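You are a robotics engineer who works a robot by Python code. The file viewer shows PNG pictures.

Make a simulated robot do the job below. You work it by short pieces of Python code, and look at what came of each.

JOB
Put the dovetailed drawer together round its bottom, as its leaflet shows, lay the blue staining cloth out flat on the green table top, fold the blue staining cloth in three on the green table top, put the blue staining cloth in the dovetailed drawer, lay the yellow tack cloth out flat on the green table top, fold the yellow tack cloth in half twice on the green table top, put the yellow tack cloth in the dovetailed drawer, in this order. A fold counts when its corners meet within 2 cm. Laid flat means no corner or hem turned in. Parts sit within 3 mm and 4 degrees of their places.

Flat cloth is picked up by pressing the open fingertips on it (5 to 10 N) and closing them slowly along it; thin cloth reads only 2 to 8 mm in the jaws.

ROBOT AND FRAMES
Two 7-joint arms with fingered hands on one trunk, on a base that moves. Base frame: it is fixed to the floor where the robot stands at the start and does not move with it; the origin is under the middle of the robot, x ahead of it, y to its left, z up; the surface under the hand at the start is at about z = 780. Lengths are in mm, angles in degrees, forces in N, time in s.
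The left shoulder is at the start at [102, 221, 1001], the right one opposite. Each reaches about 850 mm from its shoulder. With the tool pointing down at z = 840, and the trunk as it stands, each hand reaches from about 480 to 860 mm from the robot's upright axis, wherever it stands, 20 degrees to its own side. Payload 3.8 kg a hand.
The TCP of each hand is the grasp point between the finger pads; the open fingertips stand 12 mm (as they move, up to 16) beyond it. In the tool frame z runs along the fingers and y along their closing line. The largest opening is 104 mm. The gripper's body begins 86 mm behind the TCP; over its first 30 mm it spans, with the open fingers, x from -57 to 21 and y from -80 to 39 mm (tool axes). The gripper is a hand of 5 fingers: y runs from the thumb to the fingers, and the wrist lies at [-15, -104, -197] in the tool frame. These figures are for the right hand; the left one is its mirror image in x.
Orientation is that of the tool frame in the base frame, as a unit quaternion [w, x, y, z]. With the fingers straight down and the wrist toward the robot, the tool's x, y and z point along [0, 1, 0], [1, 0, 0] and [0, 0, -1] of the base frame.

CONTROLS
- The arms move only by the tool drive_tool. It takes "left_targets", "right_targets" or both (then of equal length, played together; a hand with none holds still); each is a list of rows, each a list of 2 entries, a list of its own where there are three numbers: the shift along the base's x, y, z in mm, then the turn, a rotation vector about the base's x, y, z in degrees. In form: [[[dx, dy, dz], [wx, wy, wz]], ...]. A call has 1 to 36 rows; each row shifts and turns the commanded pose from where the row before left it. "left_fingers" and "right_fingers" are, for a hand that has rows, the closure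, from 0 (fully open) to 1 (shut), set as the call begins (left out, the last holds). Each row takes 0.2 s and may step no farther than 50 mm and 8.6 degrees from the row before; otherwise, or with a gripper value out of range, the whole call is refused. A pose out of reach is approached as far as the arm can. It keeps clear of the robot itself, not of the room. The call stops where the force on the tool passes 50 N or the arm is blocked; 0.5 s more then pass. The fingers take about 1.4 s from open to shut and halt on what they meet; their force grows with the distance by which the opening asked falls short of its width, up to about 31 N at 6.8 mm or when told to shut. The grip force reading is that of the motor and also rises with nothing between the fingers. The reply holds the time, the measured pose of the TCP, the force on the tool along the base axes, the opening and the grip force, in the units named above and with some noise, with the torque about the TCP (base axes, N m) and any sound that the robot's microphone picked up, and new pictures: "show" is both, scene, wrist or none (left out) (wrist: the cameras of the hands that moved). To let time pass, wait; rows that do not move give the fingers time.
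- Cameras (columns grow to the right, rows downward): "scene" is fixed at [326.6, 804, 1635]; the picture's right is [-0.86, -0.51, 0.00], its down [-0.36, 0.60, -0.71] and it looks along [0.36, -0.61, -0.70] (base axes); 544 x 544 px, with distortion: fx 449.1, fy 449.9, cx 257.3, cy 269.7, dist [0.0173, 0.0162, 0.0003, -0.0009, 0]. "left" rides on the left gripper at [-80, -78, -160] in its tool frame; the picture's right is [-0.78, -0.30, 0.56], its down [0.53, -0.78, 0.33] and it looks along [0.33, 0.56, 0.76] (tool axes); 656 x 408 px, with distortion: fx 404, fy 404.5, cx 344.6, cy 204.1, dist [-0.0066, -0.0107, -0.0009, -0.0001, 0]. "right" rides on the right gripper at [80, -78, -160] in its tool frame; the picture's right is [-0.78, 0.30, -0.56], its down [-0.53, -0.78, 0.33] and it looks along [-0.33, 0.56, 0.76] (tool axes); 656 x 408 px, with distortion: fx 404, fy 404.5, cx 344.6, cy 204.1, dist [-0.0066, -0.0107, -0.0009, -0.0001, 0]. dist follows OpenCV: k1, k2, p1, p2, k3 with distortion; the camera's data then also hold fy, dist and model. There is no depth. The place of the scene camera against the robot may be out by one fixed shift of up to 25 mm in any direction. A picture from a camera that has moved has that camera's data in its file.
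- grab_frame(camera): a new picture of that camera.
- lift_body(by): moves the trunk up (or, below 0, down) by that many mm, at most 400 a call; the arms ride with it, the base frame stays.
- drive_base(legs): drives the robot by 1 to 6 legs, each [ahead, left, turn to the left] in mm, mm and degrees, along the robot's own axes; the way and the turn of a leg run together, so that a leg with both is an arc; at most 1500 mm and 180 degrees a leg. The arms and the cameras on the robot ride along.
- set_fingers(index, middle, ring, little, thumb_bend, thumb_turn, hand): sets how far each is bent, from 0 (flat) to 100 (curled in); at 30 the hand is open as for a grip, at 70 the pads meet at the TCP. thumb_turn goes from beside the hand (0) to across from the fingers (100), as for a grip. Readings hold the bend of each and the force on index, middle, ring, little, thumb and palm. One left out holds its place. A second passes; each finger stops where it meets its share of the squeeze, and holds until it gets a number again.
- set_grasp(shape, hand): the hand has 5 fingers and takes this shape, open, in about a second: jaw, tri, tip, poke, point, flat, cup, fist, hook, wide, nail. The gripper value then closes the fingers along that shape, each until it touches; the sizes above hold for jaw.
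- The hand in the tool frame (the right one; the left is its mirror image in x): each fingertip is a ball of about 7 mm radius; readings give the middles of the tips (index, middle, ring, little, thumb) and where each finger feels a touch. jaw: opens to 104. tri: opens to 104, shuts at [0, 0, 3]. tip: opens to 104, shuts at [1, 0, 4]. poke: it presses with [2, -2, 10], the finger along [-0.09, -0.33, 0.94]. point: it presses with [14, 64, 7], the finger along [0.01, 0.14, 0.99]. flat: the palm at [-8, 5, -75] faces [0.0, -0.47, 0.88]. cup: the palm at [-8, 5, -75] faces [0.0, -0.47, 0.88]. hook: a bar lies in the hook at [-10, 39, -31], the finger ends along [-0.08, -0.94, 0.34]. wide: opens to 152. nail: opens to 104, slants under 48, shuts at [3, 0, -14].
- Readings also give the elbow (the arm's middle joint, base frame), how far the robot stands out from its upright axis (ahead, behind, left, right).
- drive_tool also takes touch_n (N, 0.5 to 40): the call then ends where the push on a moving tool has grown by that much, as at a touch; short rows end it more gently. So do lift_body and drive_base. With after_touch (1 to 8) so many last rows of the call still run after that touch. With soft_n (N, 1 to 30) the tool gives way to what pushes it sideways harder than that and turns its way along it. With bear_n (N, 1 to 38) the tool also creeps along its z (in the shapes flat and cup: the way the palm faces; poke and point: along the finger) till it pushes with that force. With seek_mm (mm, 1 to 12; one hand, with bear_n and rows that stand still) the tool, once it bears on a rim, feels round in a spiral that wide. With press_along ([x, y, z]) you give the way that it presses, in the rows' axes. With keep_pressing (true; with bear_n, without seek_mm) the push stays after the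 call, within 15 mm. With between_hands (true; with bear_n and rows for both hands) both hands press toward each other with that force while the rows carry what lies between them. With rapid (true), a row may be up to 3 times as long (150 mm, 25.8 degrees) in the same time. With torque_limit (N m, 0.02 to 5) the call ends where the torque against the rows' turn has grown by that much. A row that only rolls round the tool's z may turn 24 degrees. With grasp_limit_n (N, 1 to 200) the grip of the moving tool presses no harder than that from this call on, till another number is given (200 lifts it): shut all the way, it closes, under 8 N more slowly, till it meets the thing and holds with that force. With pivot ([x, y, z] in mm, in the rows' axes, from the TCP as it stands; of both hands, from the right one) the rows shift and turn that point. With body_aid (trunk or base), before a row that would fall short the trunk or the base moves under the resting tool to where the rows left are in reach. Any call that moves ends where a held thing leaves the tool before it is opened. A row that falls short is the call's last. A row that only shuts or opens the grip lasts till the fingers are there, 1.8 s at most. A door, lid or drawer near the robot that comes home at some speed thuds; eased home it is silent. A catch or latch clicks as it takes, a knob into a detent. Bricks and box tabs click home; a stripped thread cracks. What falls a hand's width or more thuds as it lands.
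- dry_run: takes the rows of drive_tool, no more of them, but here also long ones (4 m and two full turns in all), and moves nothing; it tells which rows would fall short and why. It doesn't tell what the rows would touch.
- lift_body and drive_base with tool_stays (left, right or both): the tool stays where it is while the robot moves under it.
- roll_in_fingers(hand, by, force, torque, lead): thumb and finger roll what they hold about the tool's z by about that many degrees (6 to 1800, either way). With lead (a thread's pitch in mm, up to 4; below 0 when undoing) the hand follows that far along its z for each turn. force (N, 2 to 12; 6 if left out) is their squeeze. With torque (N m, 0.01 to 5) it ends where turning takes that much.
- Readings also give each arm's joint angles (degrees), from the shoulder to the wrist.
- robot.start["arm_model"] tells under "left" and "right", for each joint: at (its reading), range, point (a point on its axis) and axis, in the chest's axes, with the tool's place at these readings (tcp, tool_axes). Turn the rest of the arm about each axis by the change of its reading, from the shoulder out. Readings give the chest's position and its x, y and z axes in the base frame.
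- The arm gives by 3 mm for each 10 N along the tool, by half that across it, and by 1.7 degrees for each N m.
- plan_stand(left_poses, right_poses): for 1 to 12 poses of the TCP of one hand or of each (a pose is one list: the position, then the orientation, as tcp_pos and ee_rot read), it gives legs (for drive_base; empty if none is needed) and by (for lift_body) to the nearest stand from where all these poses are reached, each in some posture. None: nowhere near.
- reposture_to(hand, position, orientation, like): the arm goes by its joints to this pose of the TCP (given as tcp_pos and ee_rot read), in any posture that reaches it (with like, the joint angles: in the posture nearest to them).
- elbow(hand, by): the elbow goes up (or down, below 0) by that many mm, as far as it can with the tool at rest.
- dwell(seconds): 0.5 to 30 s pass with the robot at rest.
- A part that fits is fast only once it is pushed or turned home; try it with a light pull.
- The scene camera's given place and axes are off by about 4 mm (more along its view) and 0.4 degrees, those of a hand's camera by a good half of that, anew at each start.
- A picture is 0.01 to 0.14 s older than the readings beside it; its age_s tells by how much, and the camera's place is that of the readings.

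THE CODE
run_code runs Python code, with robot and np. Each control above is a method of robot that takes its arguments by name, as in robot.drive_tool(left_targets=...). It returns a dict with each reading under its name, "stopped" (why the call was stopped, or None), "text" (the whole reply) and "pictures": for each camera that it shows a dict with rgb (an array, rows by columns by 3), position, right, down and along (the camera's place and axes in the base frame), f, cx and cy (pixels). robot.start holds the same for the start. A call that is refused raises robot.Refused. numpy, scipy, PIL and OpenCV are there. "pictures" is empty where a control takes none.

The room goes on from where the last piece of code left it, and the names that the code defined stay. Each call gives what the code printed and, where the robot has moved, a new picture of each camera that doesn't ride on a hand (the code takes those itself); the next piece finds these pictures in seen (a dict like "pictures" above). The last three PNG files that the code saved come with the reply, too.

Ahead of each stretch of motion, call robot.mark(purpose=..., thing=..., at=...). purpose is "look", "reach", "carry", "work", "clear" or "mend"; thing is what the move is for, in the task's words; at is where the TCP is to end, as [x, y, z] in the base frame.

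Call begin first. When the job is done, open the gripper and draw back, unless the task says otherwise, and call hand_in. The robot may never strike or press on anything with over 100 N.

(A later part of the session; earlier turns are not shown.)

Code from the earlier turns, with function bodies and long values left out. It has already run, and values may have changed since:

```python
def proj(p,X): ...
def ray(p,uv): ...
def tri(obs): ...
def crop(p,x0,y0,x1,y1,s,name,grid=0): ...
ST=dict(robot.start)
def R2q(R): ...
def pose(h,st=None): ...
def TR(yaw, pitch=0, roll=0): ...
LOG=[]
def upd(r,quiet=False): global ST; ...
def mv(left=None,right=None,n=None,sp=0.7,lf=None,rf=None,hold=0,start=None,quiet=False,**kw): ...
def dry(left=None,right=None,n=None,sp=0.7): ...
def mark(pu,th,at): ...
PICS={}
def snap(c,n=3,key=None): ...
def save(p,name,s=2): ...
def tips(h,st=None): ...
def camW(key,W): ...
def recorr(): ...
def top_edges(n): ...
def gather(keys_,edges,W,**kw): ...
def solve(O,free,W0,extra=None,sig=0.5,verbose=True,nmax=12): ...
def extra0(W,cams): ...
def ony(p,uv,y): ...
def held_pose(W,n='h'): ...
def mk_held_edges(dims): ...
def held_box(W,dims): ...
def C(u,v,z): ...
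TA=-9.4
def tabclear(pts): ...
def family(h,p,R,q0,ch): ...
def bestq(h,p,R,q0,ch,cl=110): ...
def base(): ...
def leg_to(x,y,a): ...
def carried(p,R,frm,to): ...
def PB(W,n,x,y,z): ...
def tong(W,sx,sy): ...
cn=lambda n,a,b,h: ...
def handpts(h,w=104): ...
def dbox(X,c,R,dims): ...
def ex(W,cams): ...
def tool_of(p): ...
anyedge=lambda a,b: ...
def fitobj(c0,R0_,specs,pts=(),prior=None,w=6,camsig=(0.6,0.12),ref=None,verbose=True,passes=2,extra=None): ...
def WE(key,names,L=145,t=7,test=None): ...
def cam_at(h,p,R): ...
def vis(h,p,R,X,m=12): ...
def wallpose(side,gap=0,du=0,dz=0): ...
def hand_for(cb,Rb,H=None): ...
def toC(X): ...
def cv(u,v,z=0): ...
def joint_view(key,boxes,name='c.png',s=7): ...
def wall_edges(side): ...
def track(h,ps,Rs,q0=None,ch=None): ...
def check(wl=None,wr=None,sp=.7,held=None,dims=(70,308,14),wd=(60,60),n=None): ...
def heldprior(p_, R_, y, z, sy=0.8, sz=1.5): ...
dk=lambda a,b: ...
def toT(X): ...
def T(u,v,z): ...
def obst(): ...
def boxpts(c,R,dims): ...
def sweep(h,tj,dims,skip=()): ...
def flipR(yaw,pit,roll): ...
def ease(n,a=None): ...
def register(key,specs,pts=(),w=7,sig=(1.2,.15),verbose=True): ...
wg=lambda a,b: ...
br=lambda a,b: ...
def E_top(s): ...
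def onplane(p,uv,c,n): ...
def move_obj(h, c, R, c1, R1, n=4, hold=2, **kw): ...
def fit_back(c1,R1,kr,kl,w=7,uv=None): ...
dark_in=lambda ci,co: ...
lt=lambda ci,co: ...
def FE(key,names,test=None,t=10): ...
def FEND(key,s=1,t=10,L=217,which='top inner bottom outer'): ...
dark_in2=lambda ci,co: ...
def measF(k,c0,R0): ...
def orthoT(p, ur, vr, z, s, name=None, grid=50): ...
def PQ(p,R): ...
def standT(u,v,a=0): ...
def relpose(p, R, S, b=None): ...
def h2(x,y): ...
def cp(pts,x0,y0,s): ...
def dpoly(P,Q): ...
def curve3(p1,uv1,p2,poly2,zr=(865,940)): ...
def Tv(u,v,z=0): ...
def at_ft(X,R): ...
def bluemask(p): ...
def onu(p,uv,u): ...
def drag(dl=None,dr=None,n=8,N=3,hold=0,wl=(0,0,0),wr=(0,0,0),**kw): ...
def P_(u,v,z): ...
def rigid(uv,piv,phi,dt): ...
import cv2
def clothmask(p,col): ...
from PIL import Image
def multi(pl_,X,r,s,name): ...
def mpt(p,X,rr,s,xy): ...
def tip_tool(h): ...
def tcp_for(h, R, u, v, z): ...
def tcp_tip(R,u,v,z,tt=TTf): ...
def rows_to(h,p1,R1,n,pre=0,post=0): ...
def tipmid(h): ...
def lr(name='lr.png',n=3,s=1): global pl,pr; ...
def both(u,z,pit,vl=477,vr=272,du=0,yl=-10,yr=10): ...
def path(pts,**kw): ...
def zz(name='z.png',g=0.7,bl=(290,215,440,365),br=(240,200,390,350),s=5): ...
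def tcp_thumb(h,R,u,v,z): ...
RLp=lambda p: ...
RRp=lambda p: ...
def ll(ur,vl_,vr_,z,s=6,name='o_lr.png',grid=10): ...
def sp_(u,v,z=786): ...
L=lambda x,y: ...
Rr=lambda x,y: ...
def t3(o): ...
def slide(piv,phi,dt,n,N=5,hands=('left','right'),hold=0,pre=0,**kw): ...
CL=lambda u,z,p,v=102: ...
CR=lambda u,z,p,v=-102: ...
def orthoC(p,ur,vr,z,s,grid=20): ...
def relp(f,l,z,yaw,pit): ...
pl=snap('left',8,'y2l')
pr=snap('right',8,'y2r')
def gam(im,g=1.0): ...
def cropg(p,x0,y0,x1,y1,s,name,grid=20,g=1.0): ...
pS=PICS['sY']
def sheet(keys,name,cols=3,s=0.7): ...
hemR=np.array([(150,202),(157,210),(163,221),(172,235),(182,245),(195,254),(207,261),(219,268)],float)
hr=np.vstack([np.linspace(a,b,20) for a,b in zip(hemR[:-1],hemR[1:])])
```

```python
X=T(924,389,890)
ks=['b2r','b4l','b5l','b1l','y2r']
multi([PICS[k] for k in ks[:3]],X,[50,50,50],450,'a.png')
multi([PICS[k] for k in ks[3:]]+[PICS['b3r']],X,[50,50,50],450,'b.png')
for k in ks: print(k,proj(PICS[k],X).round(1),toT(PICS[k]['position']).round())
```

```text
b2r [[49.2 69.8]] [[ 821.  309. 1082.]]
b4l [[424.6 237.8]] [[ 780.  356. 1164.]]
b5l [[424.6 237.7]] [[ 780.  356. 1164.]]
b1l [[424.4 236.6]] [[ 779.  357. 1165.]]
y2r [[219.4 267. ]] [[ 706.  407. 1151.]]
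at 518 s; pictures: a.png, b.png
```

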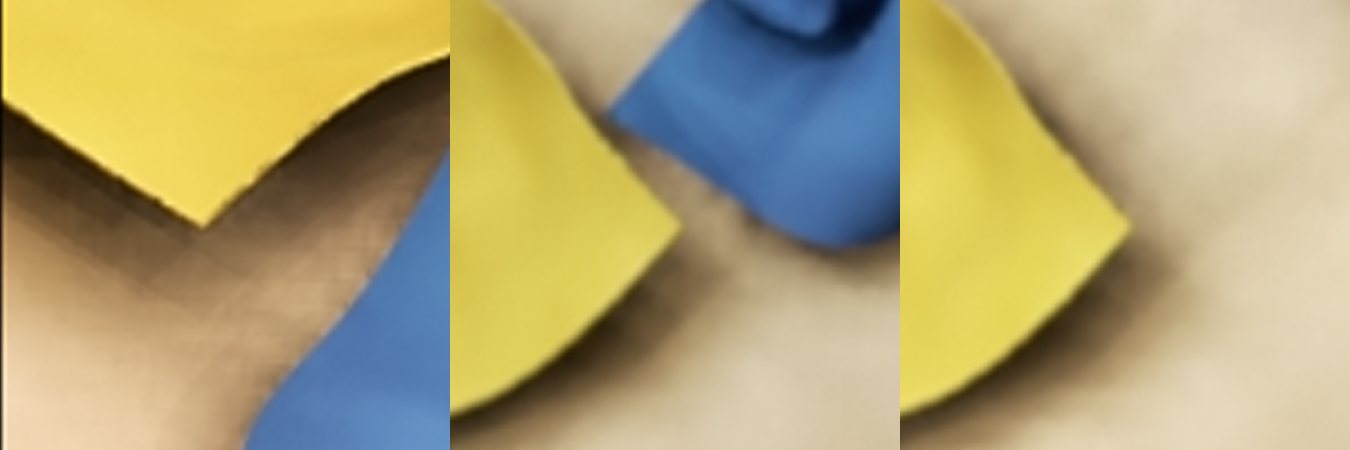

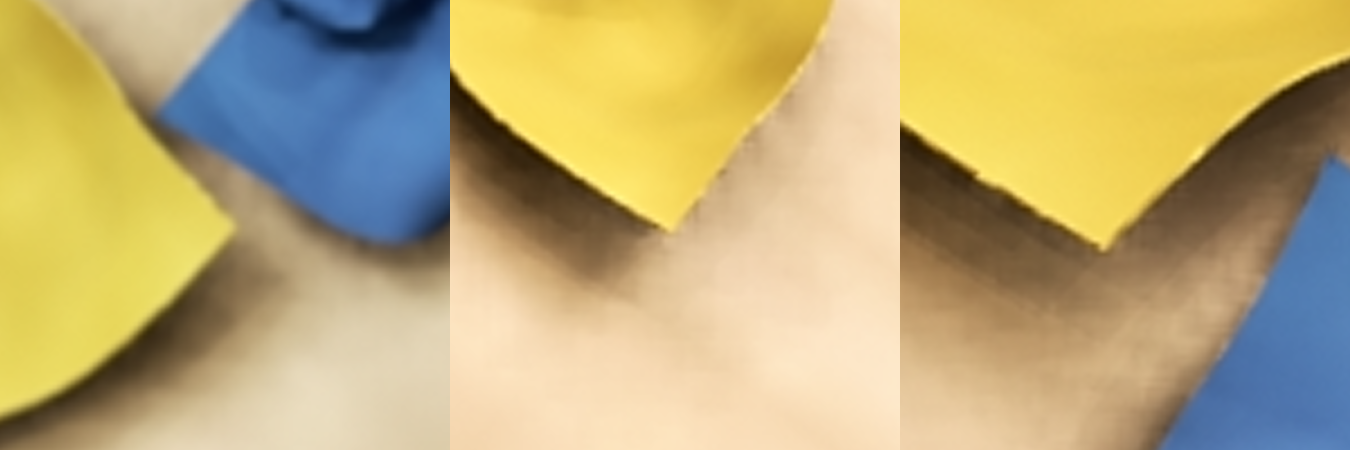

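```python
P=PICS
obs=[(P['b2r'],mpt(P['b2r'],X,50,450,(203,229))),(P['b5l'],mpt(P['b5l'],X,50,450,(232,227))),(P['y2r'],mpt(P['y2r'],X,50,450,(220,233))),(P['b3r'],mpt(P['b3r'],X,50,450,(205,251))),(pS,(154.2,249.3))]
print(t3(obs))
def dens(p,pts): 
    a=np.array([mpt(p,X,50,450,q) for q in pts]); return np.vstack([np.linspace(u,v,25) for u,v in zip(a[:-1],a[1:])])
def match(pa,A,pb,B):
    for uv in A:
        best=min(((np.abs(np.array(tri([(pa,uv),(pb,q)])[1])).sum(),tuple(q)) for q in B))
        print('  ',t3([(pa,tuple(uv)),(pb,best[1])]))
print('near'); match(P['b2r'],[mpt(P['b2r'],X,50,450,q) for q in [(150,198),(100,168),(50,134),(0,100)]],P['y2r'],dens(P['y2r'],[(220,233),(150,193),(100,160),(50,120),(0,70)]))
print('near'); match(P['b2r'],[mpt(P['b2r'],X,50,450,q) for q in [(150,198),(100,168),(50,134),(0,100)]],P['b5l'],dens(P['b5l'],[(232,227),(180,285),(130,335),(70,385),(0,415)]))
print('far'); match(P['b2r'],[mpt(P['b2r'],X,50,450,q) for q in [(250,185),(300,142),(350,100),(400,68),(450,48)]],P['y2r'],dens(P['y2r'],[(220,233),(270,170),(310,122),(355,68),(377,25),(383,0)]))
print(tip_tool('right').round(1))
```

```text
(array([922.2, 389.1, 890.6]), [[1.7, 0.7], [-0.4, 1.1], [0.2, -0.7], [1.4, -4.1], [0.8, 0.5]])
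near
   (array([923.9, 396.8, 886. ]), [[0.0, -0.0], [-0.0, 0.0]])
   (array([924.5, 402.5, 884.1]), [[0.0, -0.0], [-0.0, 0.0]])
   (array([925.1, 408.2, 883. ]), [[-0.0, 0.1], [0.0, -0.0]])
   (array([925.6, 413.9, 881.9]), [[-0.0, 0.1], [0.0, -0.0]])
near
   (array([990. , 452.9, 760.6]), [[0.0, -0.0], [0.0, 0.0]])
   (array([948.7, 424.3, 838.1]), [[0.0, -0.0], [0.0, 0.0]])
   (array([937.3, 419.7, 860. ]), [[0.1, -0.1], [0.1, 0.1]])
   (array([928.8, 416.9, 876.3]), [[0.2, -0.2], [0.1, 0.1]])
far
   (array([927.4, 389. , 893.4]), [[-0.0, 0.2], [0.0, -0.1]])
   (array([934.2, 388.9, 894.4]), [[-0.0, 0.2], [0.0, -0.1]])
   (array([941.1, 388.7, 895.5]), [[-0.0, 0.2], [0.0, -0.1]])
   (array([948.2, 388.3, 895.3]), [[0.0, -0.0], [-0.0, 0.0]])
   (array([955.8, 387.9, 893.1]), [[0.0, -0.2], [-0.0, 0.1]])
[[  6.8  29.1   3.5]
 [-11.1  28.3   4.1]
 [-28.4  28.6  -0.1]
 [-42.9  31.  -11.5]
 [ -0.5 -30.    3.1]]
at 518 s; pictures: none, as the robot has not moved
```

```python
def ontool(p,h,uv,x):
    pp,R=pose(h,p['st']); d=ray(p,uv)[0]; o=(p['position']-pp)@R; dd=d@R; t=(x-o[0])/dd[0]; return (o+t*dd).round(1)
cropg(pr,280,240,480,408,5,'a.png',20,0.6)
cropg(P['b5r'],280,200,480,368,5,'b.png',20,0.6)
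for k in ('y2r','b5r'):
    print(k,proj(P[k],tips('right',P[k]['st'])).round(1).tolist(),P[k]['st']['right_fingertips'])
print([ (k,v) for k,v in ST.items() if 'bend' in k])
```

```text
y2r [[341.5, 228.7], [366.8, 247.7], [396.1, 261.4], [431.2, 266.0], [314.4, 346.1]] [[6.8, 29.1, 3.5], [-11.1, 28.3, 4.1], [-28.4, 28.6, -0.1], [-42.9, 31.0, -11.5], [-0.5, -30.0, 3.1]]
b5r [[327.9, 264.8], [351.8, 298.2], [383.3, 306.4], [424.0, 313.8], [336.4, 287.7]] [[6.5, 6.4, 4.5], [-10.8, -3.2, 2.7], [-27.7, 0.2, -0.3], [-43.7, 2.2, -12.4], [-0.9, -2.7, 2.4]]
[('left_bend', [54.0, 54.0, 54.0, 53.0, 55.0, 100.0]), ('right_bend', [53.0, 53.0, 53.0, 53.0, 54.0, 100.0])]
at 518 s; pictures: a.png, b.png
```

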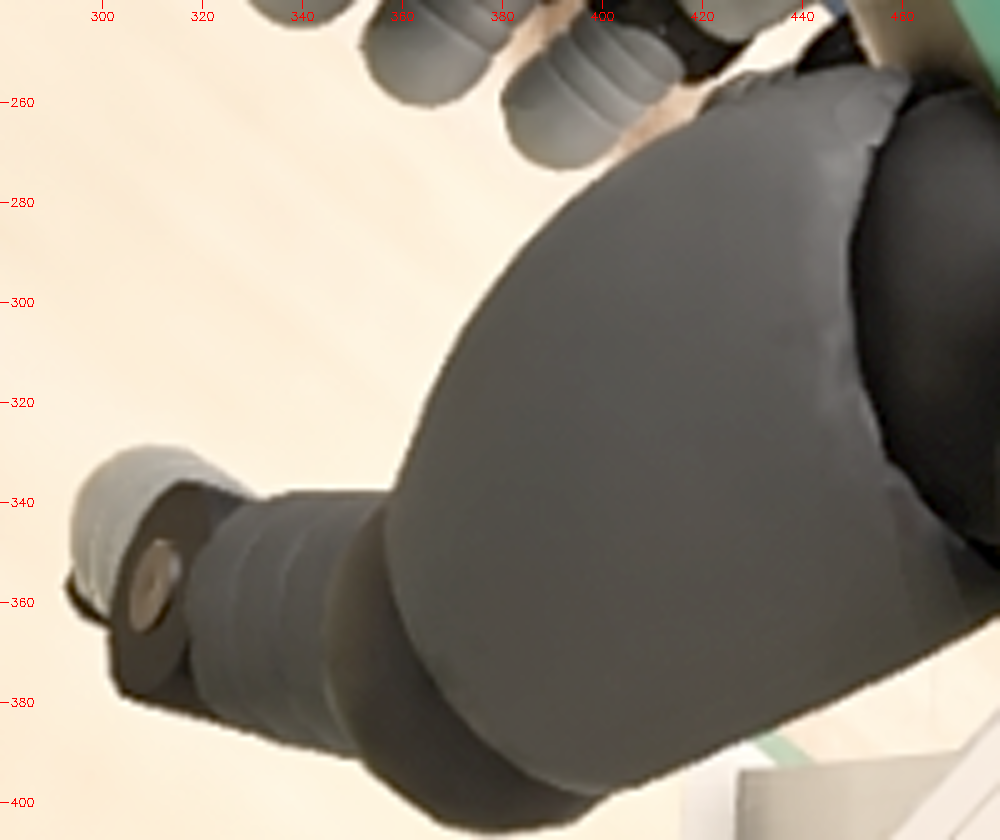

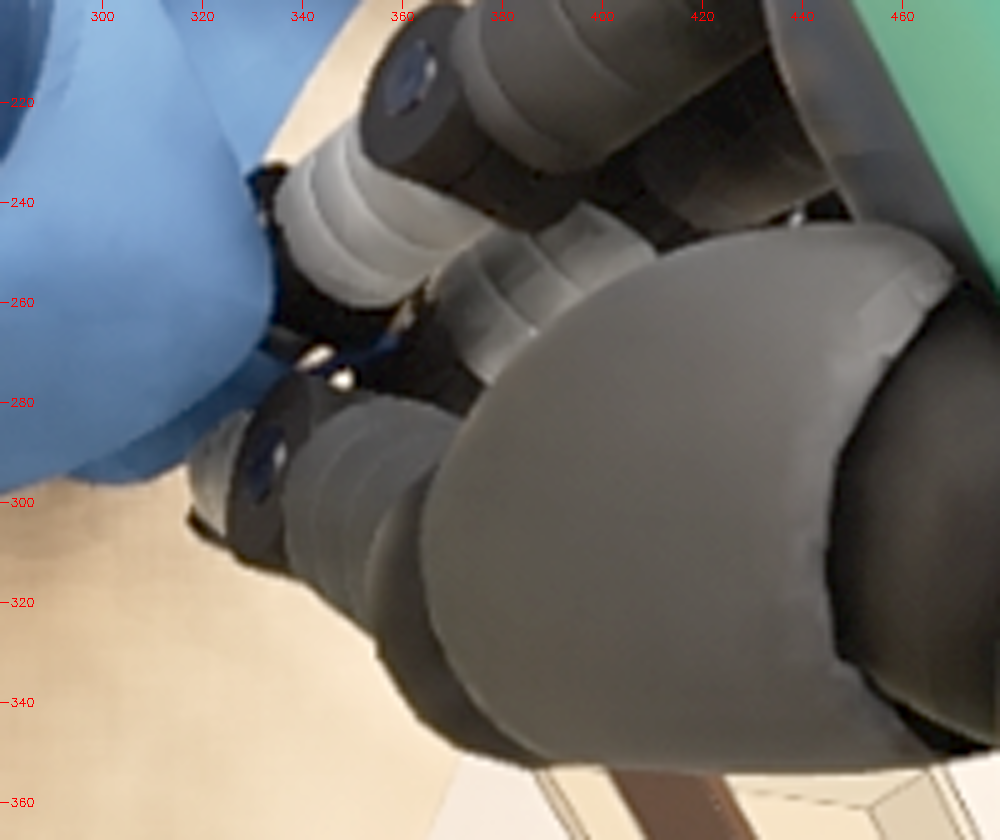

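```python
for x in (6,9,12,15):
    print(x,'IP open',ontool(pr,'right',(310.5,356),x),'IP shut',ontool(P['b5r'],'right',(333,292),x))
for x in (0,5,10):
    print(x,'MCP open',ontool(pr,'right',(385,365),x),'shut',ontool(P['b5r'],'right',(395,312),x))
multi([P['t2r'],P['t3r']],tips('left',P['t2r']['st'])[4],[70,70],600,'a.png')
save(P['b7r'],'b.png',2)
```

```text
6 IP open [  6.  -37.7  -9.5] IP shut [  6.  -10.7  -9.4]
9 IP open [  9.  -39.3 -15.5] IP shut [  9.  -13.3 -15.4]
12 IP open [ 12.  -40.8 -21.5] IP shut [ 12.  -16.  -21.4]
15 IP open [ 15.  -42.3 -27.5] IP shut [ 15.  -18.6 -27.4]
0 MCP open [  0.  -40.2 -50.5] shut [  0.  -22.8 -48.7]
5 MCP open [  5.  -42.4 -57.2] shut [  5.  -26.1 -55.5]
10 MCP open [ 10.  -44.6 -64. ] shut [ 10.  -29.4 -62.4]
at 518 s; pictures: a.png, b.png
```

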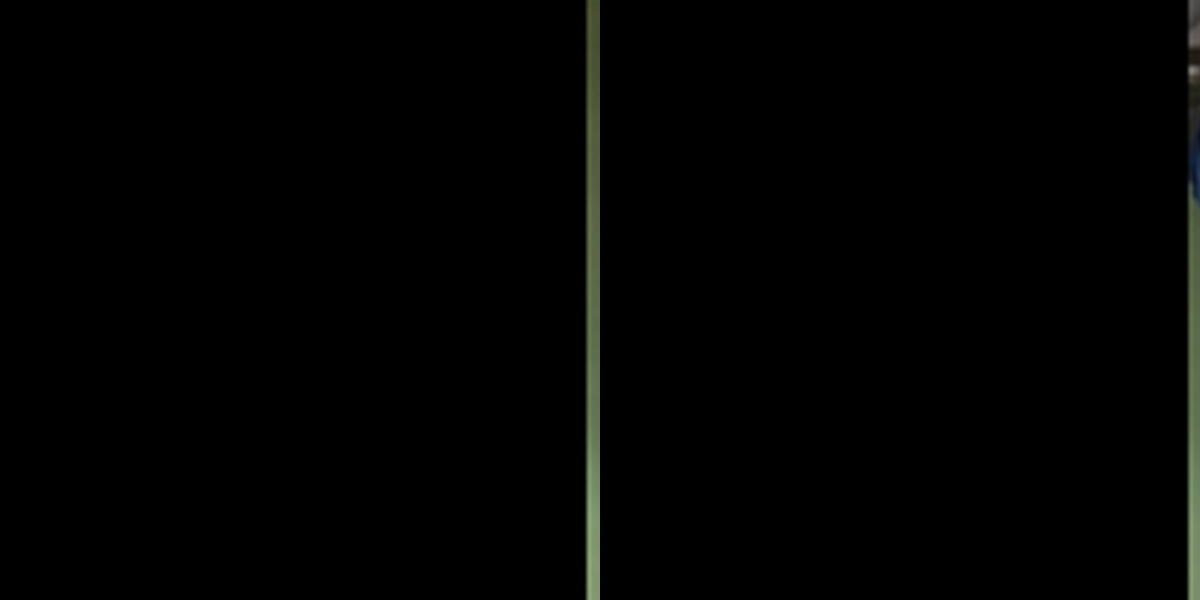

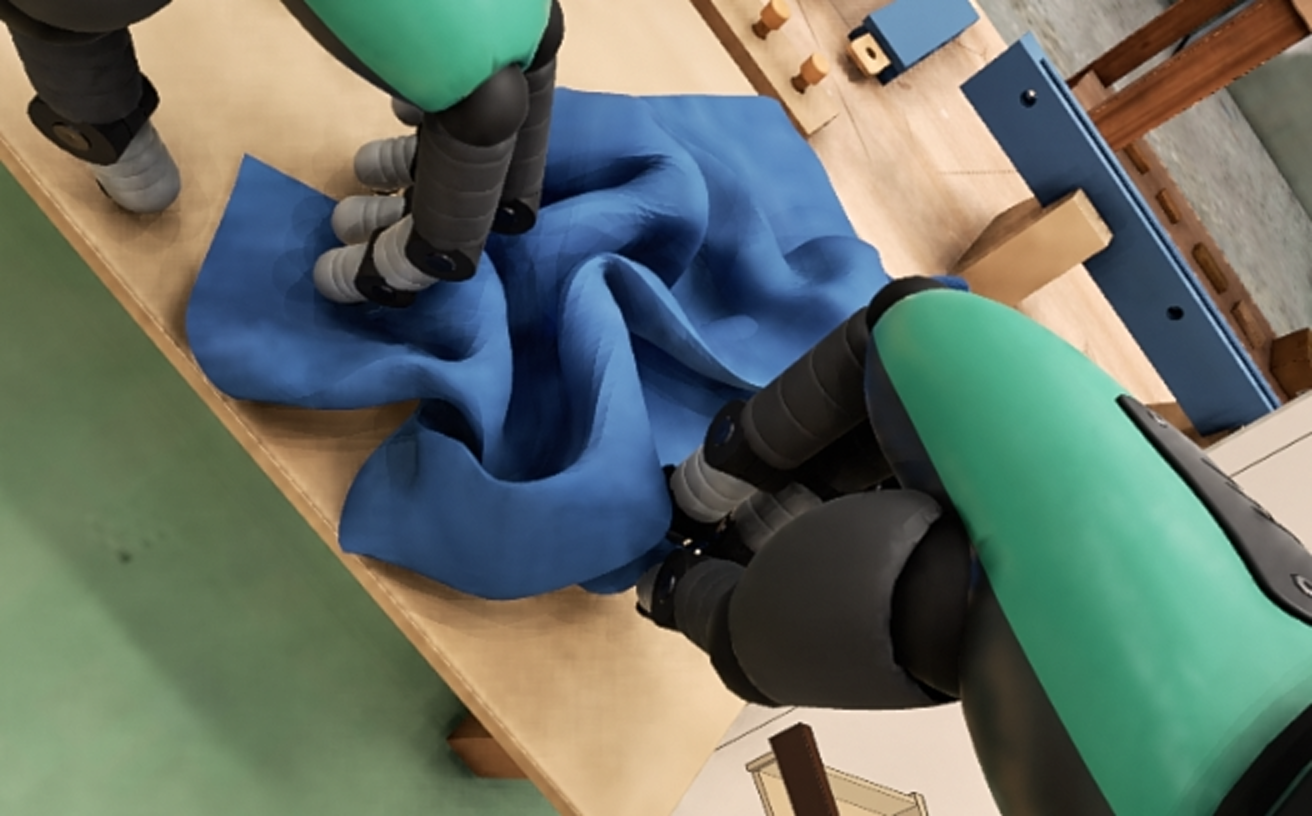

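```python
Rg=TR(TA+35,48)
dirg=np.array([np.cos(np.radians(35)),np.sin(np.radians(35)),0])
th1=np.array([936,400,878.]); th0=th1-42*dirg+[0,0,3]
g1=tcp_thumb('right',Rg,*th1); g0=tcp_thumb('right',Rg,*th0)
print(toT(g0),toT(g1))
w=[(g0+Tv(-22,-14,45),TR(TA+30,42)),(g0,Rg)]
dry(right=w); check(None,w+[(g1,Rg)],wd=(43,43));
```

```text
[[915.86529638 386.51191604 905.36864964]] [[950.26968224 410.60212636 902.36864964]]
9 rows; every row is in reach
right fingertips at the last pose, as now bent (base frame): [[985.0, 247.0, 925.0], [992.0, 232.0, 925.0], [997.0, 215.0, 927.0], [996.0, 199.0, 937.0], [951.0, 224.0, 882.0]]
right rows 10 maxerr 0 min margin 42 elbow clear 172 end q [ 70.  25. -52.  60. 106. -14. -52.] [492.  83. 953.]
hand-hand [165, 169, 177, 189, 204, 222, 237, 238, 237, 230, 225]
at 518 s; pictures: scene
```

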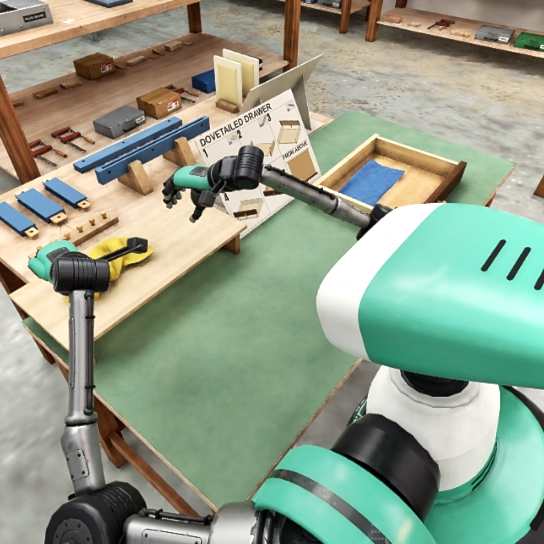

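```python
mark('reach','yellow tack cloth',g1)
mv(right=w)
pr=snap('right',5,'y3r'); pl=snap('left',3,'y3l')
print(toT(tips('right')).round(1))
save(pr,'a.png',2)
print(proj(pr,T(922,389,890.5)))
multi([pr],T(922,389,890.5),[60],720,'b.png')
```

```text
t 520.5 stopped: None base [229.8, 451.6, -9.3] []
  r [967.9 231.2 904.5] z [ 0.671  0.323 -0.667] y [0.604 0.285 0.745] F [-0.2, 0.2, -0.5] M [0.01, 0.0, -0.01] w 43.0 g 0.0 ff [0.1, 0.0, 0.0, 0.0, 0.1, 0.0] q [66, 34, -51, 72, 96, -13, -40]
[[931.4 404.3 923.9]
 [941.5 389.6 922.8]
 [949.  373.7 925.7]
 [951.7 357.8 935.1]
 [902.8 375.7 880.1]]
[[320.20714169 298.3792596 ]]
at 520 s; pictures: scene, a.png, b.png
```

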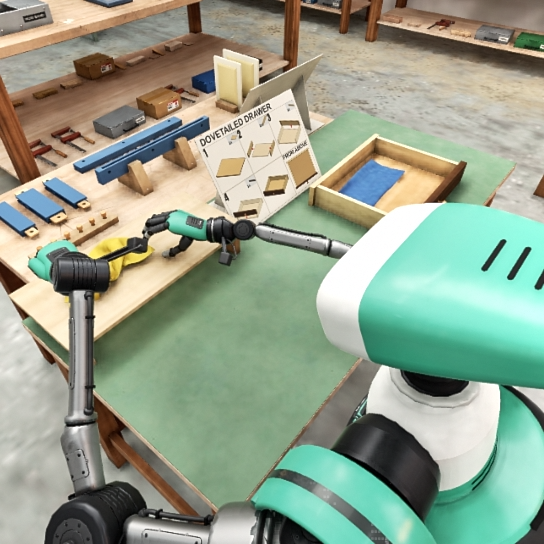

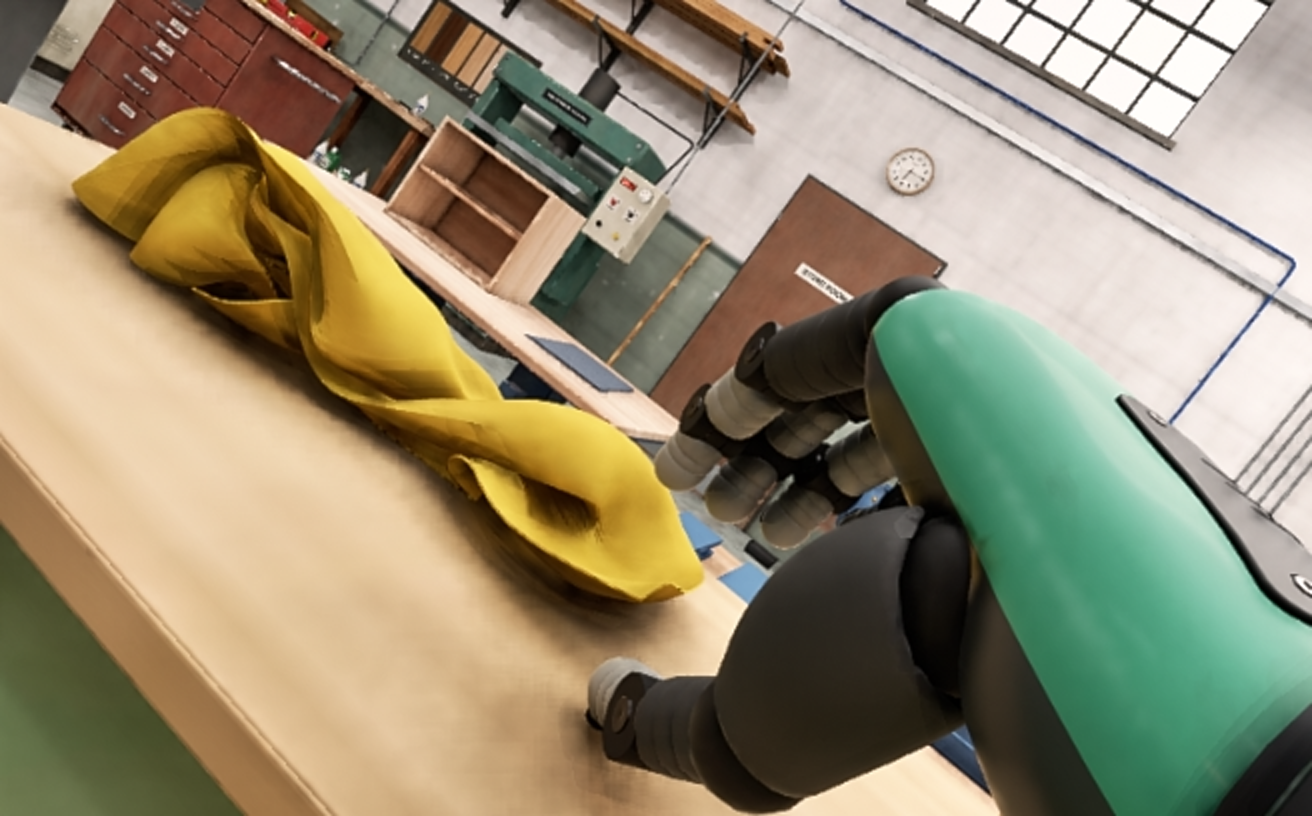

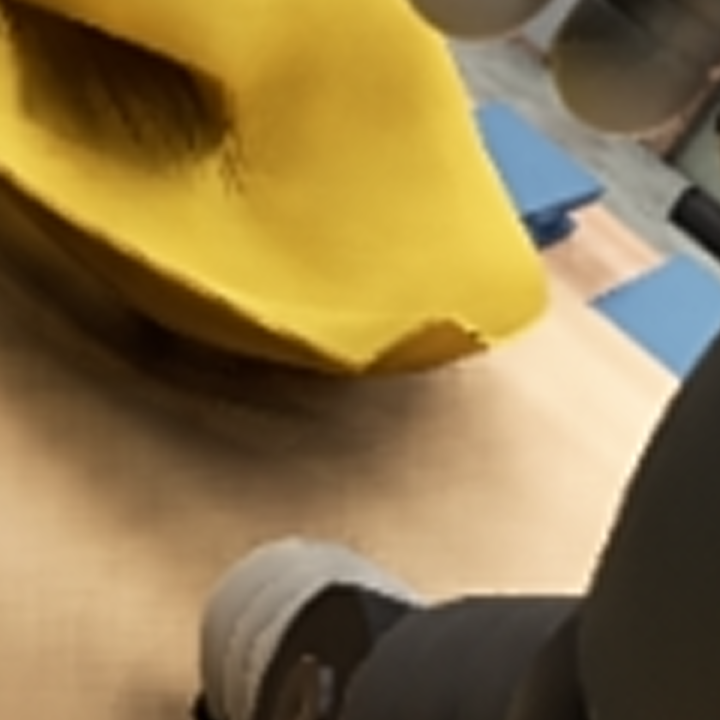

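```python
cropg(pr,30,45,270,270,5,'c.png',20,0.7)
mv(right=[(g1+[0,0,0.5],Rg)],n=5,grasp_limit_n=10)
pr=snap('right',5,'y4r')
print(toT(tips('right')).round(1))
cropg(pr,200,180,420,390,5,'a.png',20,0.7)
```

```text
t 522.0 stopped: None base [229.8, 451.6, -9.3] []
  r [1003.8  251.3  903. ] z [ 0.675  0.321 -0.665] y [0.597 0.293 0.747] F [0.4, 0.0, 0.2] M [-0.02, 0.0, -0.01] w 43.0 g 0.1 ff [0.1, 0.1, 0.0, 0.0, 0.1, 0.0] q [68, 23, -46, 60, 100, -16, -51]
[[963.3 430.2 922.4]
 [973.5 415.5 921.5]
 [981.  399.7 924.6]
 [983.7 383.9 934.1]
 [935.2 401.2 878.5]]
at 522 s; pictures: scene, c.png, a.png
```

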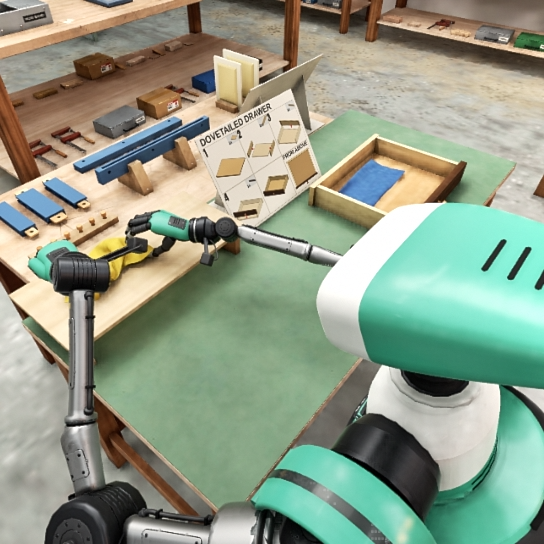

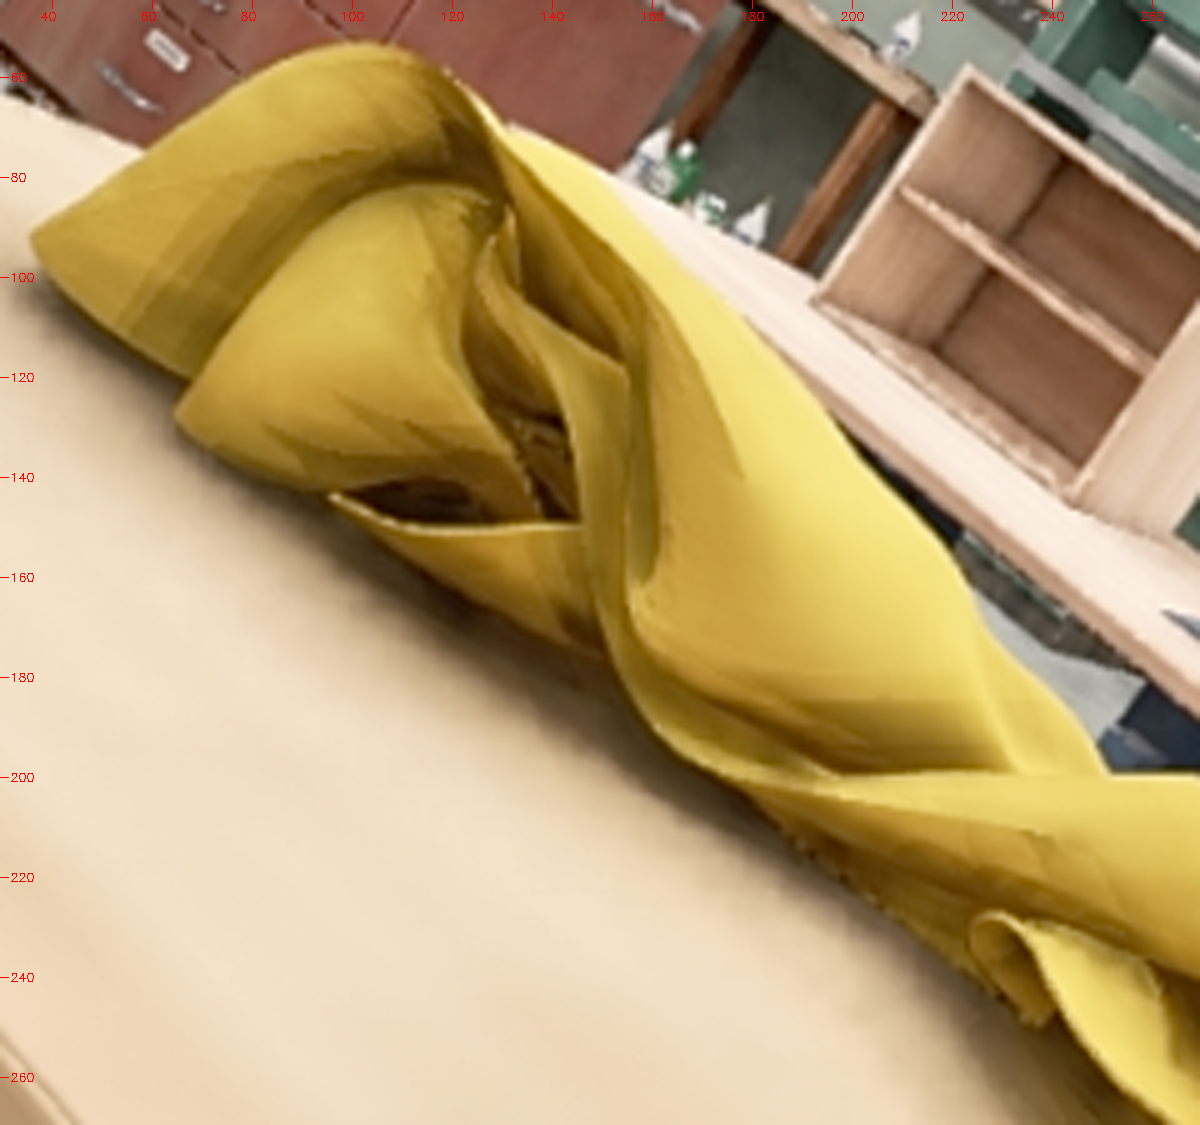

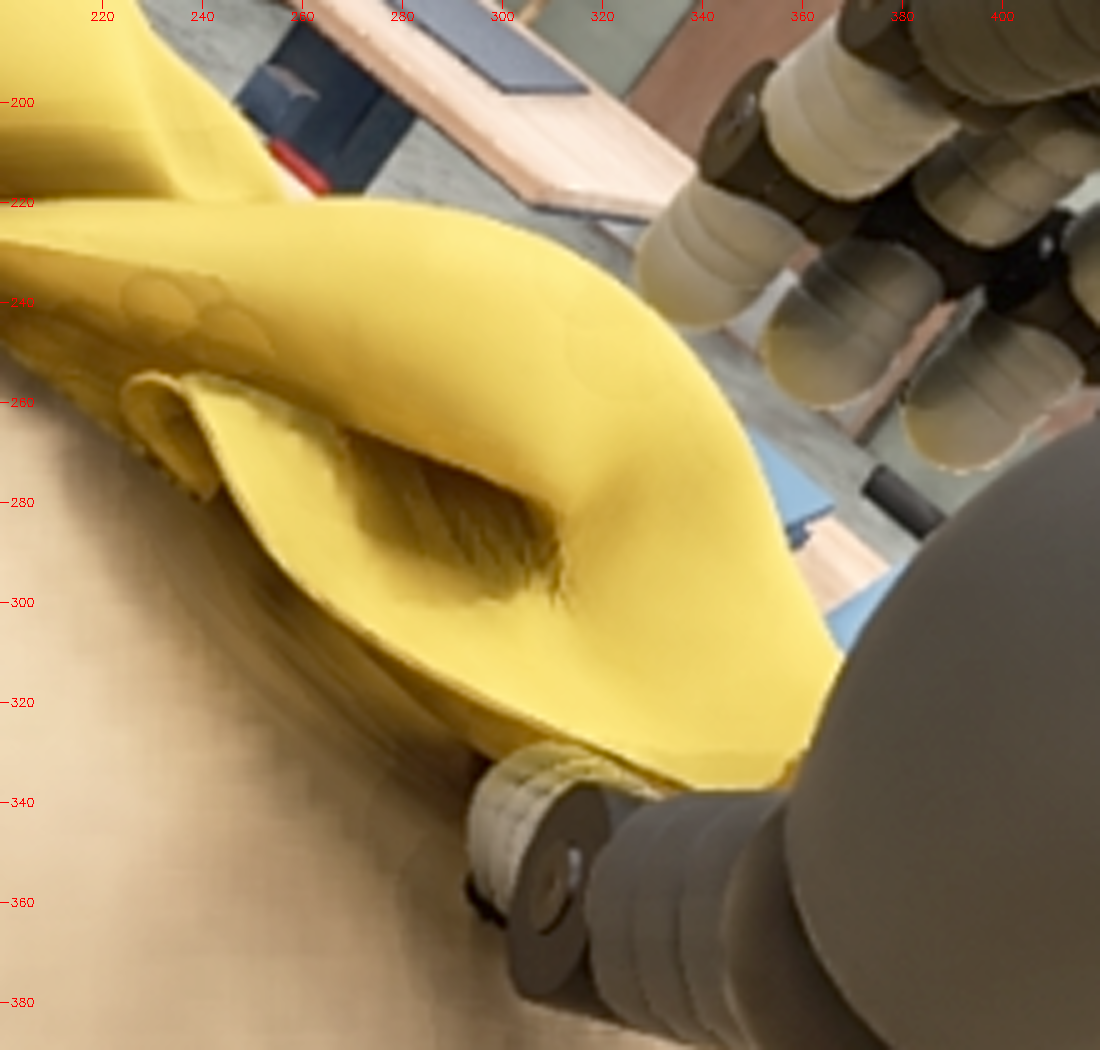

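```python
r=upd(robot.set_fingers(index=68,middle=68,ring=50,little=50,thumb_bend=82,hand='right'))
print(ST['right_bend'],ST['right_fingertips'])
pr=snap('right',5,'y5r')
cropg(pr,200,180,420,390,5,'a.png',20,0.7)
```

```text
t 523.6 stopped: None base [229.8, 451.6, -9.3] []
  l [ 932.2  481.8 1023.7] z [ 0.321 -0.112 -0.94 ] y [ 0.888 -0.309  0.34 ] F [-0.2, 0.5, 0.0] M [0.0, 0.01, 0.01] w 42.8 g 0.0 ff [0.0, 0.0, 0.0, 0.1, 0.1, 0.0] q [77, 32, -40, 94, 37, -76, 29]
  r [1003.8  251.3  902.9] z [ 0.674  0.317 -0.668] y [0.601 0.292 0.744] F [-0.1, -0.1, 0.8] M [0.04, 0.02, -0.02] w 0.4 g 0.1 ff [0.0, 0.1, 0.0, 0.0, 0.0, 0.0] q [68, 23, -46, 60, 100, -16, -51]
[59.0, 66.0, 50.0, 50.0, 81.0, 100.0] [[7.2, 19.0, 5.7], [-11.5, 11.2, 5.2], [-28.2, 33.1, 0.3], [-42.8, 35.3, -11.8], [5.3, 9.3, -5.5]]
at 524 s; pictures: scene, a.png
```

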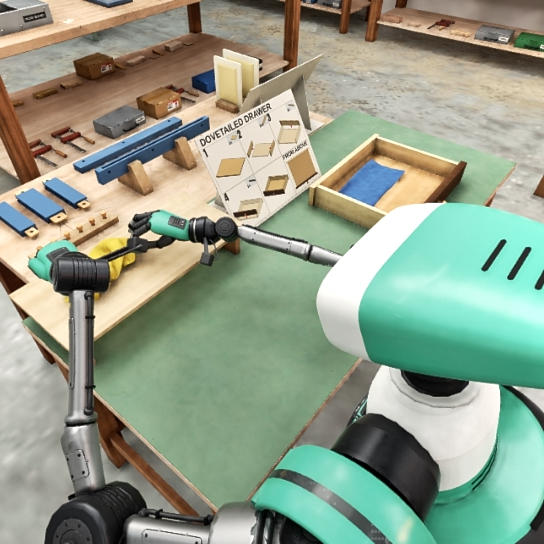

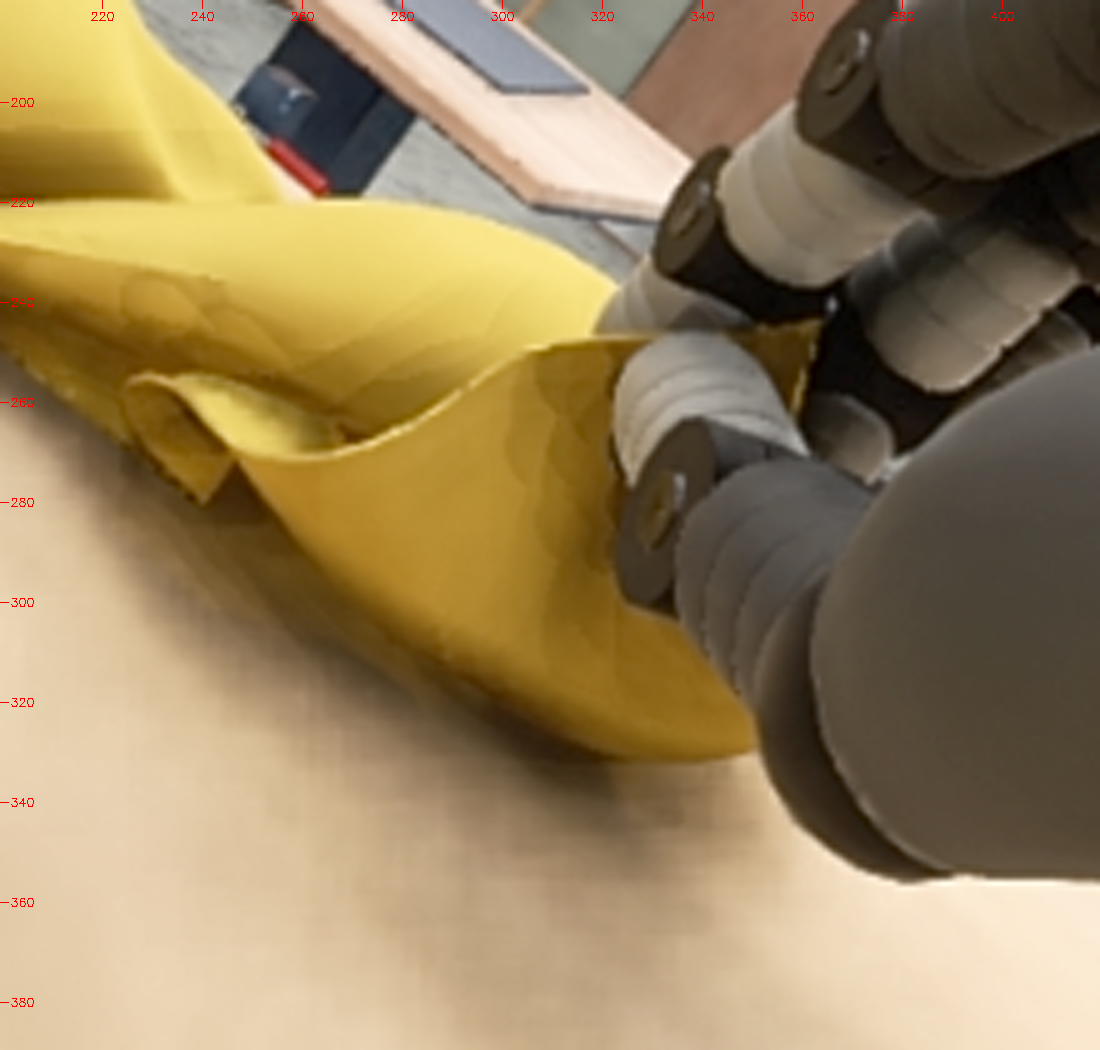

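```python
last=None
for l in LOG:
    if l.get('time_s',0)>380 and 'right_bend' in l:
        k=(tuple(l['right_bend']),tuple(l.get('left_bend',[])))
        if k!=last and l['right_bend'][4]>65:
            print(l['time_s'],l['right_bend'],l['right_fingertips'][0],l['right_fingertips'][1],l['right_fingertips'][4],'g',l['right_finger_force'],'w',l['right_width'],'|',l.get('left_bend'))
        last=k
print(ST['text'])
```

```text
397.4 [72.0, 68.0, 72.0, 72.0, 70.0, 100.0] [5.1, -3.2, 2.3] [-10.9, 8.6, 4.0] [-3.1, -2.5, 3.0] g 10.4 w 0.1 | [70.0, 71.0, 72.0, 72.0, 70.0, 100.0]
410.2 [72.0, 68.0, 72.0, 72.0, 70.0, 100.0] [4.6, -2.8, 2.0] [-10.9, 8.6, 4.0] [-2.8, -2.7, 1.4] g 10.2 w 0.1 | [61.0, 59.0, 59.0, 59.0, 67.0, 100.0]
411.2 [72.0, 68.0, 72.0, 72.0, 70.0, 100.0] [4.6, -2.8, 2.0] [-10.9, 8.6, 4.0] [-2.8, -2.7, 1.4] g 10.0 w 0.1 | [48.0, 46.0, 47.0, 49.0, 67.0, 100.0]
414.2 [72.0, 68.0, 72.0, 72.0, 70.0, 100.0] [4.6, -2.8, 2.0] [-10.9, 8.6, 4.0] [-2.8, -2.7, 1.4] g 10.2 w 0.1 | [30.0, 30.0, 30.0, 36.0, 68.0, 100.0]
416.3 [72.0, 68.0, 72.0, 72.0, 70.0, 100.0] [4.6, -2.8, 2.0] [-10.9, 8.6, 4.0] [-2.8, -2.7, 1.4] g 10.0 w 0.1 | [53.0, 52.0, 52.0, 69.0, 74.0, 100.0]
420.2 [72.0, 68.0, 72.0, 72.0, 70.0, 100.0] [4.6, -2.8, 2.0] [-10.9, 8.6, 4.0] [-2.8, -2.7, 1.4] g 9.8 w 0.1 | [55.0, 55.0, 55.0, 55.0, 55.0, 100.0]
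425.0 [72.0, 68.0, 72.0, 72.0, 70.0, 100.0] [4.6, -2.8, 2.0] [-10.9, 8.6, 4.0] [-2.8, -2.7, 1.4] g 9.8 w 0.1 | [55.0, 55.0, 55.0, 55.0, 54.0, 100.0]
427.5 [72.0, 68.0, 72.0, 72.0, 70.0, 100.0] [4.6, -2.8, 2.0] [-10.9, 8.6, 4.0] [-2.8, -2.7, 1.4] g 10.1 w 0.1 | [50.0, 51.0, 51.0, 51.0, 51.0, 100.0]
429.7 [72.0, 68.0, 72.0, 72.0, 70.0, 100.0] [4.6, -2.8, 2.0] [-10.9, 8.6, 4.0] [-2.8, -2.7, 1.4] g 10.1 w 0.1 | [51.0, 51.0, 51.0, 51.0, 51.0, 100.0]
430.8 [72.0, 68.0, 72.0, 72.0, 70.0, 100.0] [4.6, -2.8, 2.0] [-10.9, 8.6, 4.0] [-2.8, -2.7, 1.4] g 10.1 w 0.1 | [65.0, 67.0, 65.0, 66.0, 36.0, 100.0]
432.1 [72.0, 68.0, 72.0, 72.0, 70.0, 100.0] [4.6, -2.8, 2.0] [-10.9, 8.6, 4.0] [-2.8, -2.7, 1.4] g 10.1 w 0.1 | [69.0, 68.0, 65.0, 66.0, 36.0, 100.0]
433.8 [72.0, 68.0, 72.0, 72.0, 70.0, 100.0] [4.6, -2.8, 2.0] [-10.9, 8.6, 4.0] [-2.8, -2.7, 1.4] g 10.4 w 0.1 | [68.0, 67.0, 65.0, 66.0, 36.0, 100.0]
434.7 [72.0, 68.0, 72.0, 72.0, 70.0, 100.0] [4.6, -2.8, 2.0] [-10.9, 8.6, 4.0] [-2.8, -2.7, 1.4] g 9.8 w 0.1 | [67.0, 67.0, 65.0, 66.0, 66.0, 100.0]
435.9 [72.0, 68.0, 72.0, 72.0, 70.0, 100.0] [4.6, -2.8, 2.0] [-10.9, 8.6, 4.0] [-2.8, -2.7, 1.4] g 10.2 w 0.1 | [66.0, 65.0, 65.0, 66.0, 66.0, 100.0]
436.7 [72.0, 68.0, 72.0, 72.0, 70.0, 100.0] [4.6, -2.8, 2.0] [-10.9, 8.6, 4.0] [-2.8, -2.7, 1.4] g 9.6 w 0.1 | [65.0, 64.0, 65.0, 66.0, 71.0, 100.0]
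437.8 [72.0, 68.0, 72.0, 72.0, 70.0, 100.0] [4.6, -2.8, 2.0] [-10.9, 8.6, 4.0] [-2.8, -2.7, 1.4] g 10.0 w 0.1 | [66.0, 68.0, 70.0, 70.0, 72.0, 100.0]
439.2 [72.0, 68.0, 72.0, 72.0, 70.0, 100.0] [4.6, -2.8, 2.0] [-10.8, 9.5, 4.5] [-2.8, -2.7, 1.4] g 10.4 w 0.1 | [66.0, 69.0, 70.0, 70.0, 72.0, 100.0]
443.7 [72.0, 68.0, 72.0, 72.0, 70.0, 100.0] [4.6, -2.8, 2.0] [-12.8, 10.7, 4.3] [-3.6, -2.0, 2.3] g 9.6 w 0.1 | [66.0, 70.0, 70.0, 70.0, 72.0, 100.0]
486.9 [61.0, 63.0, 45.0, 45.0, 75.0, 100.0] [7.5, 16.5, 5.4] [-11.6, 14.7, 4.3] [4.9, -0.2, 0.1] g 0.0 w 3.0 | [61.0, 63.0, 45.0, 45.0, 74.0, 100.0]
488.0 [60.0, 65.0, 45.0, 45.0, 76.0, 100.0] [6.7, 18.1, 6.3] [-10.8, 11.6, 5.5] [6.7, 2.4, -1.7] g 0.1 w 2.3 | [60.0, 64.0, 45.0, 45.0, 76.0, 100.0]
490.7 [60.0, 66.0, 45.0, 45.0, 76.0, 100.0] [6.7, 18.1, 6.3] [-10.8, 11.6, 5.5] [6.7, 2.4, -1.7] g 0.1 w 2.3 | [60.0, 64.0, 45.0, 45.0, 76.0, 100.0]
498.6 [59.0, 66.0, 45.0, 45.0, 76.0, 100.0] [6.7, 18.1, 6.3] [-10.8, 11.6, 5.5] [6.6, 2.3, -1.0] g 0.0 w 2.3 | [60.0, 64.0, 45.0, 45.0, 76.0, 100.0]
503.0 [59.0, 65.0, 45.0, 45.0, 76.0, 100.0] [6.7, 18.1, 6.3] [-10.8, 11.6, 5.5] [6.6, 2.3, -1.0] g 0.0 w 2.3 | [60.0, 64.0, 45.0, 45.0, 76.0, 100.0]
523.6 [59.0, 66.0, 50.0, 50.0, 81.0, 100.0] [7.2, 19.0, 5.7] [-11.5, 11.2, 5.2] [5.3, 9.3, -5.5] g 0.1 w 0.4 | [54.0, 54.0, 54.0, 53.0, 55.0, 100.0]
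time_s: 523.6
left_tcp_pos: [932.2, 481.8, 1023.7]
left_ee_rot: [0.141, 0.803, 0.571, 0.1]
left_force: [-0.2, 0.5, 0.0]
left_mean force: [0.01, 0.22, -0.1]
left_ft_torque: [0.0, 0.01, 0.01]
left_width: 42.8
left_finger_force: 0.0
left_shape: jaw
left_bend: [54.0, 54.0, 54.0, 53.0, 55.0, 100.0]
left_finger forces: [0.0, 0.0, 0.0, 0.1, 0.1, 0.0]
left_fingertips: [[-6.1, 28.5, 4.1], [10.9, 28.5, 4.3], [28.2, 28.9, 0.2], [43.0, 31.2, -11.7], [-0.4, -30.8, 2.9]]
left_joint angles: [77.3, 31.8, -39.9, 94.2, 37.1, -75.8, 29.2]
left_elbow: [599.9, 756.0, 994.9]
right_tcp_pos: [1003.8, 251.3, 902.9]
right_ee_rot: [0.22, 0.486, 0.773, 0.343]
right_force: [-0.1, -0.1, 0.8]
right_mean force: [-0.03, 0.1, 0.02]
right_ft_torque: [0.04, 0.02, -0.02]
right_width: 0.4
right_finger_force: 0.1
right_shape: fingers
right_bend: [59.0, 66.0, 50.0, 50.0, 81.0, 100.0]
right_finger forces: [0.0, 0.1, 0.0, 0.0, 0.0, 0.0]
right_fingertips: [[7.2, 19.0, 5.7], [-11.5, 11.2, 5.2], [-28.2, 33.1, 0.3], [-42.8, 35.3, -11.8], [5.3, 9.3, -5.5]]
right_joint angles: [68.2, 23.4, -46.4, 60.0, 99.8, -16.2, -50.9]
right_elbow: [491.1, 91.5, 946.4]
trunk travel left (down, up): [-169.0, 288.0]
robot x, y, heading: [229.8, 451.6, -9.3]
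stands out: [840.0, 388.0, 439.0, 395.0]
chest position: [265.7, 447.9, 1091.6]
chest axes: [[0.9644, -0.1539, -0.2149], [0.1576, 0.9875, 0.0], [0.2122, -0.0339, 0.9766]]
stops so far: 1
at 524 s; pictures: none, as the robot has not moved
```

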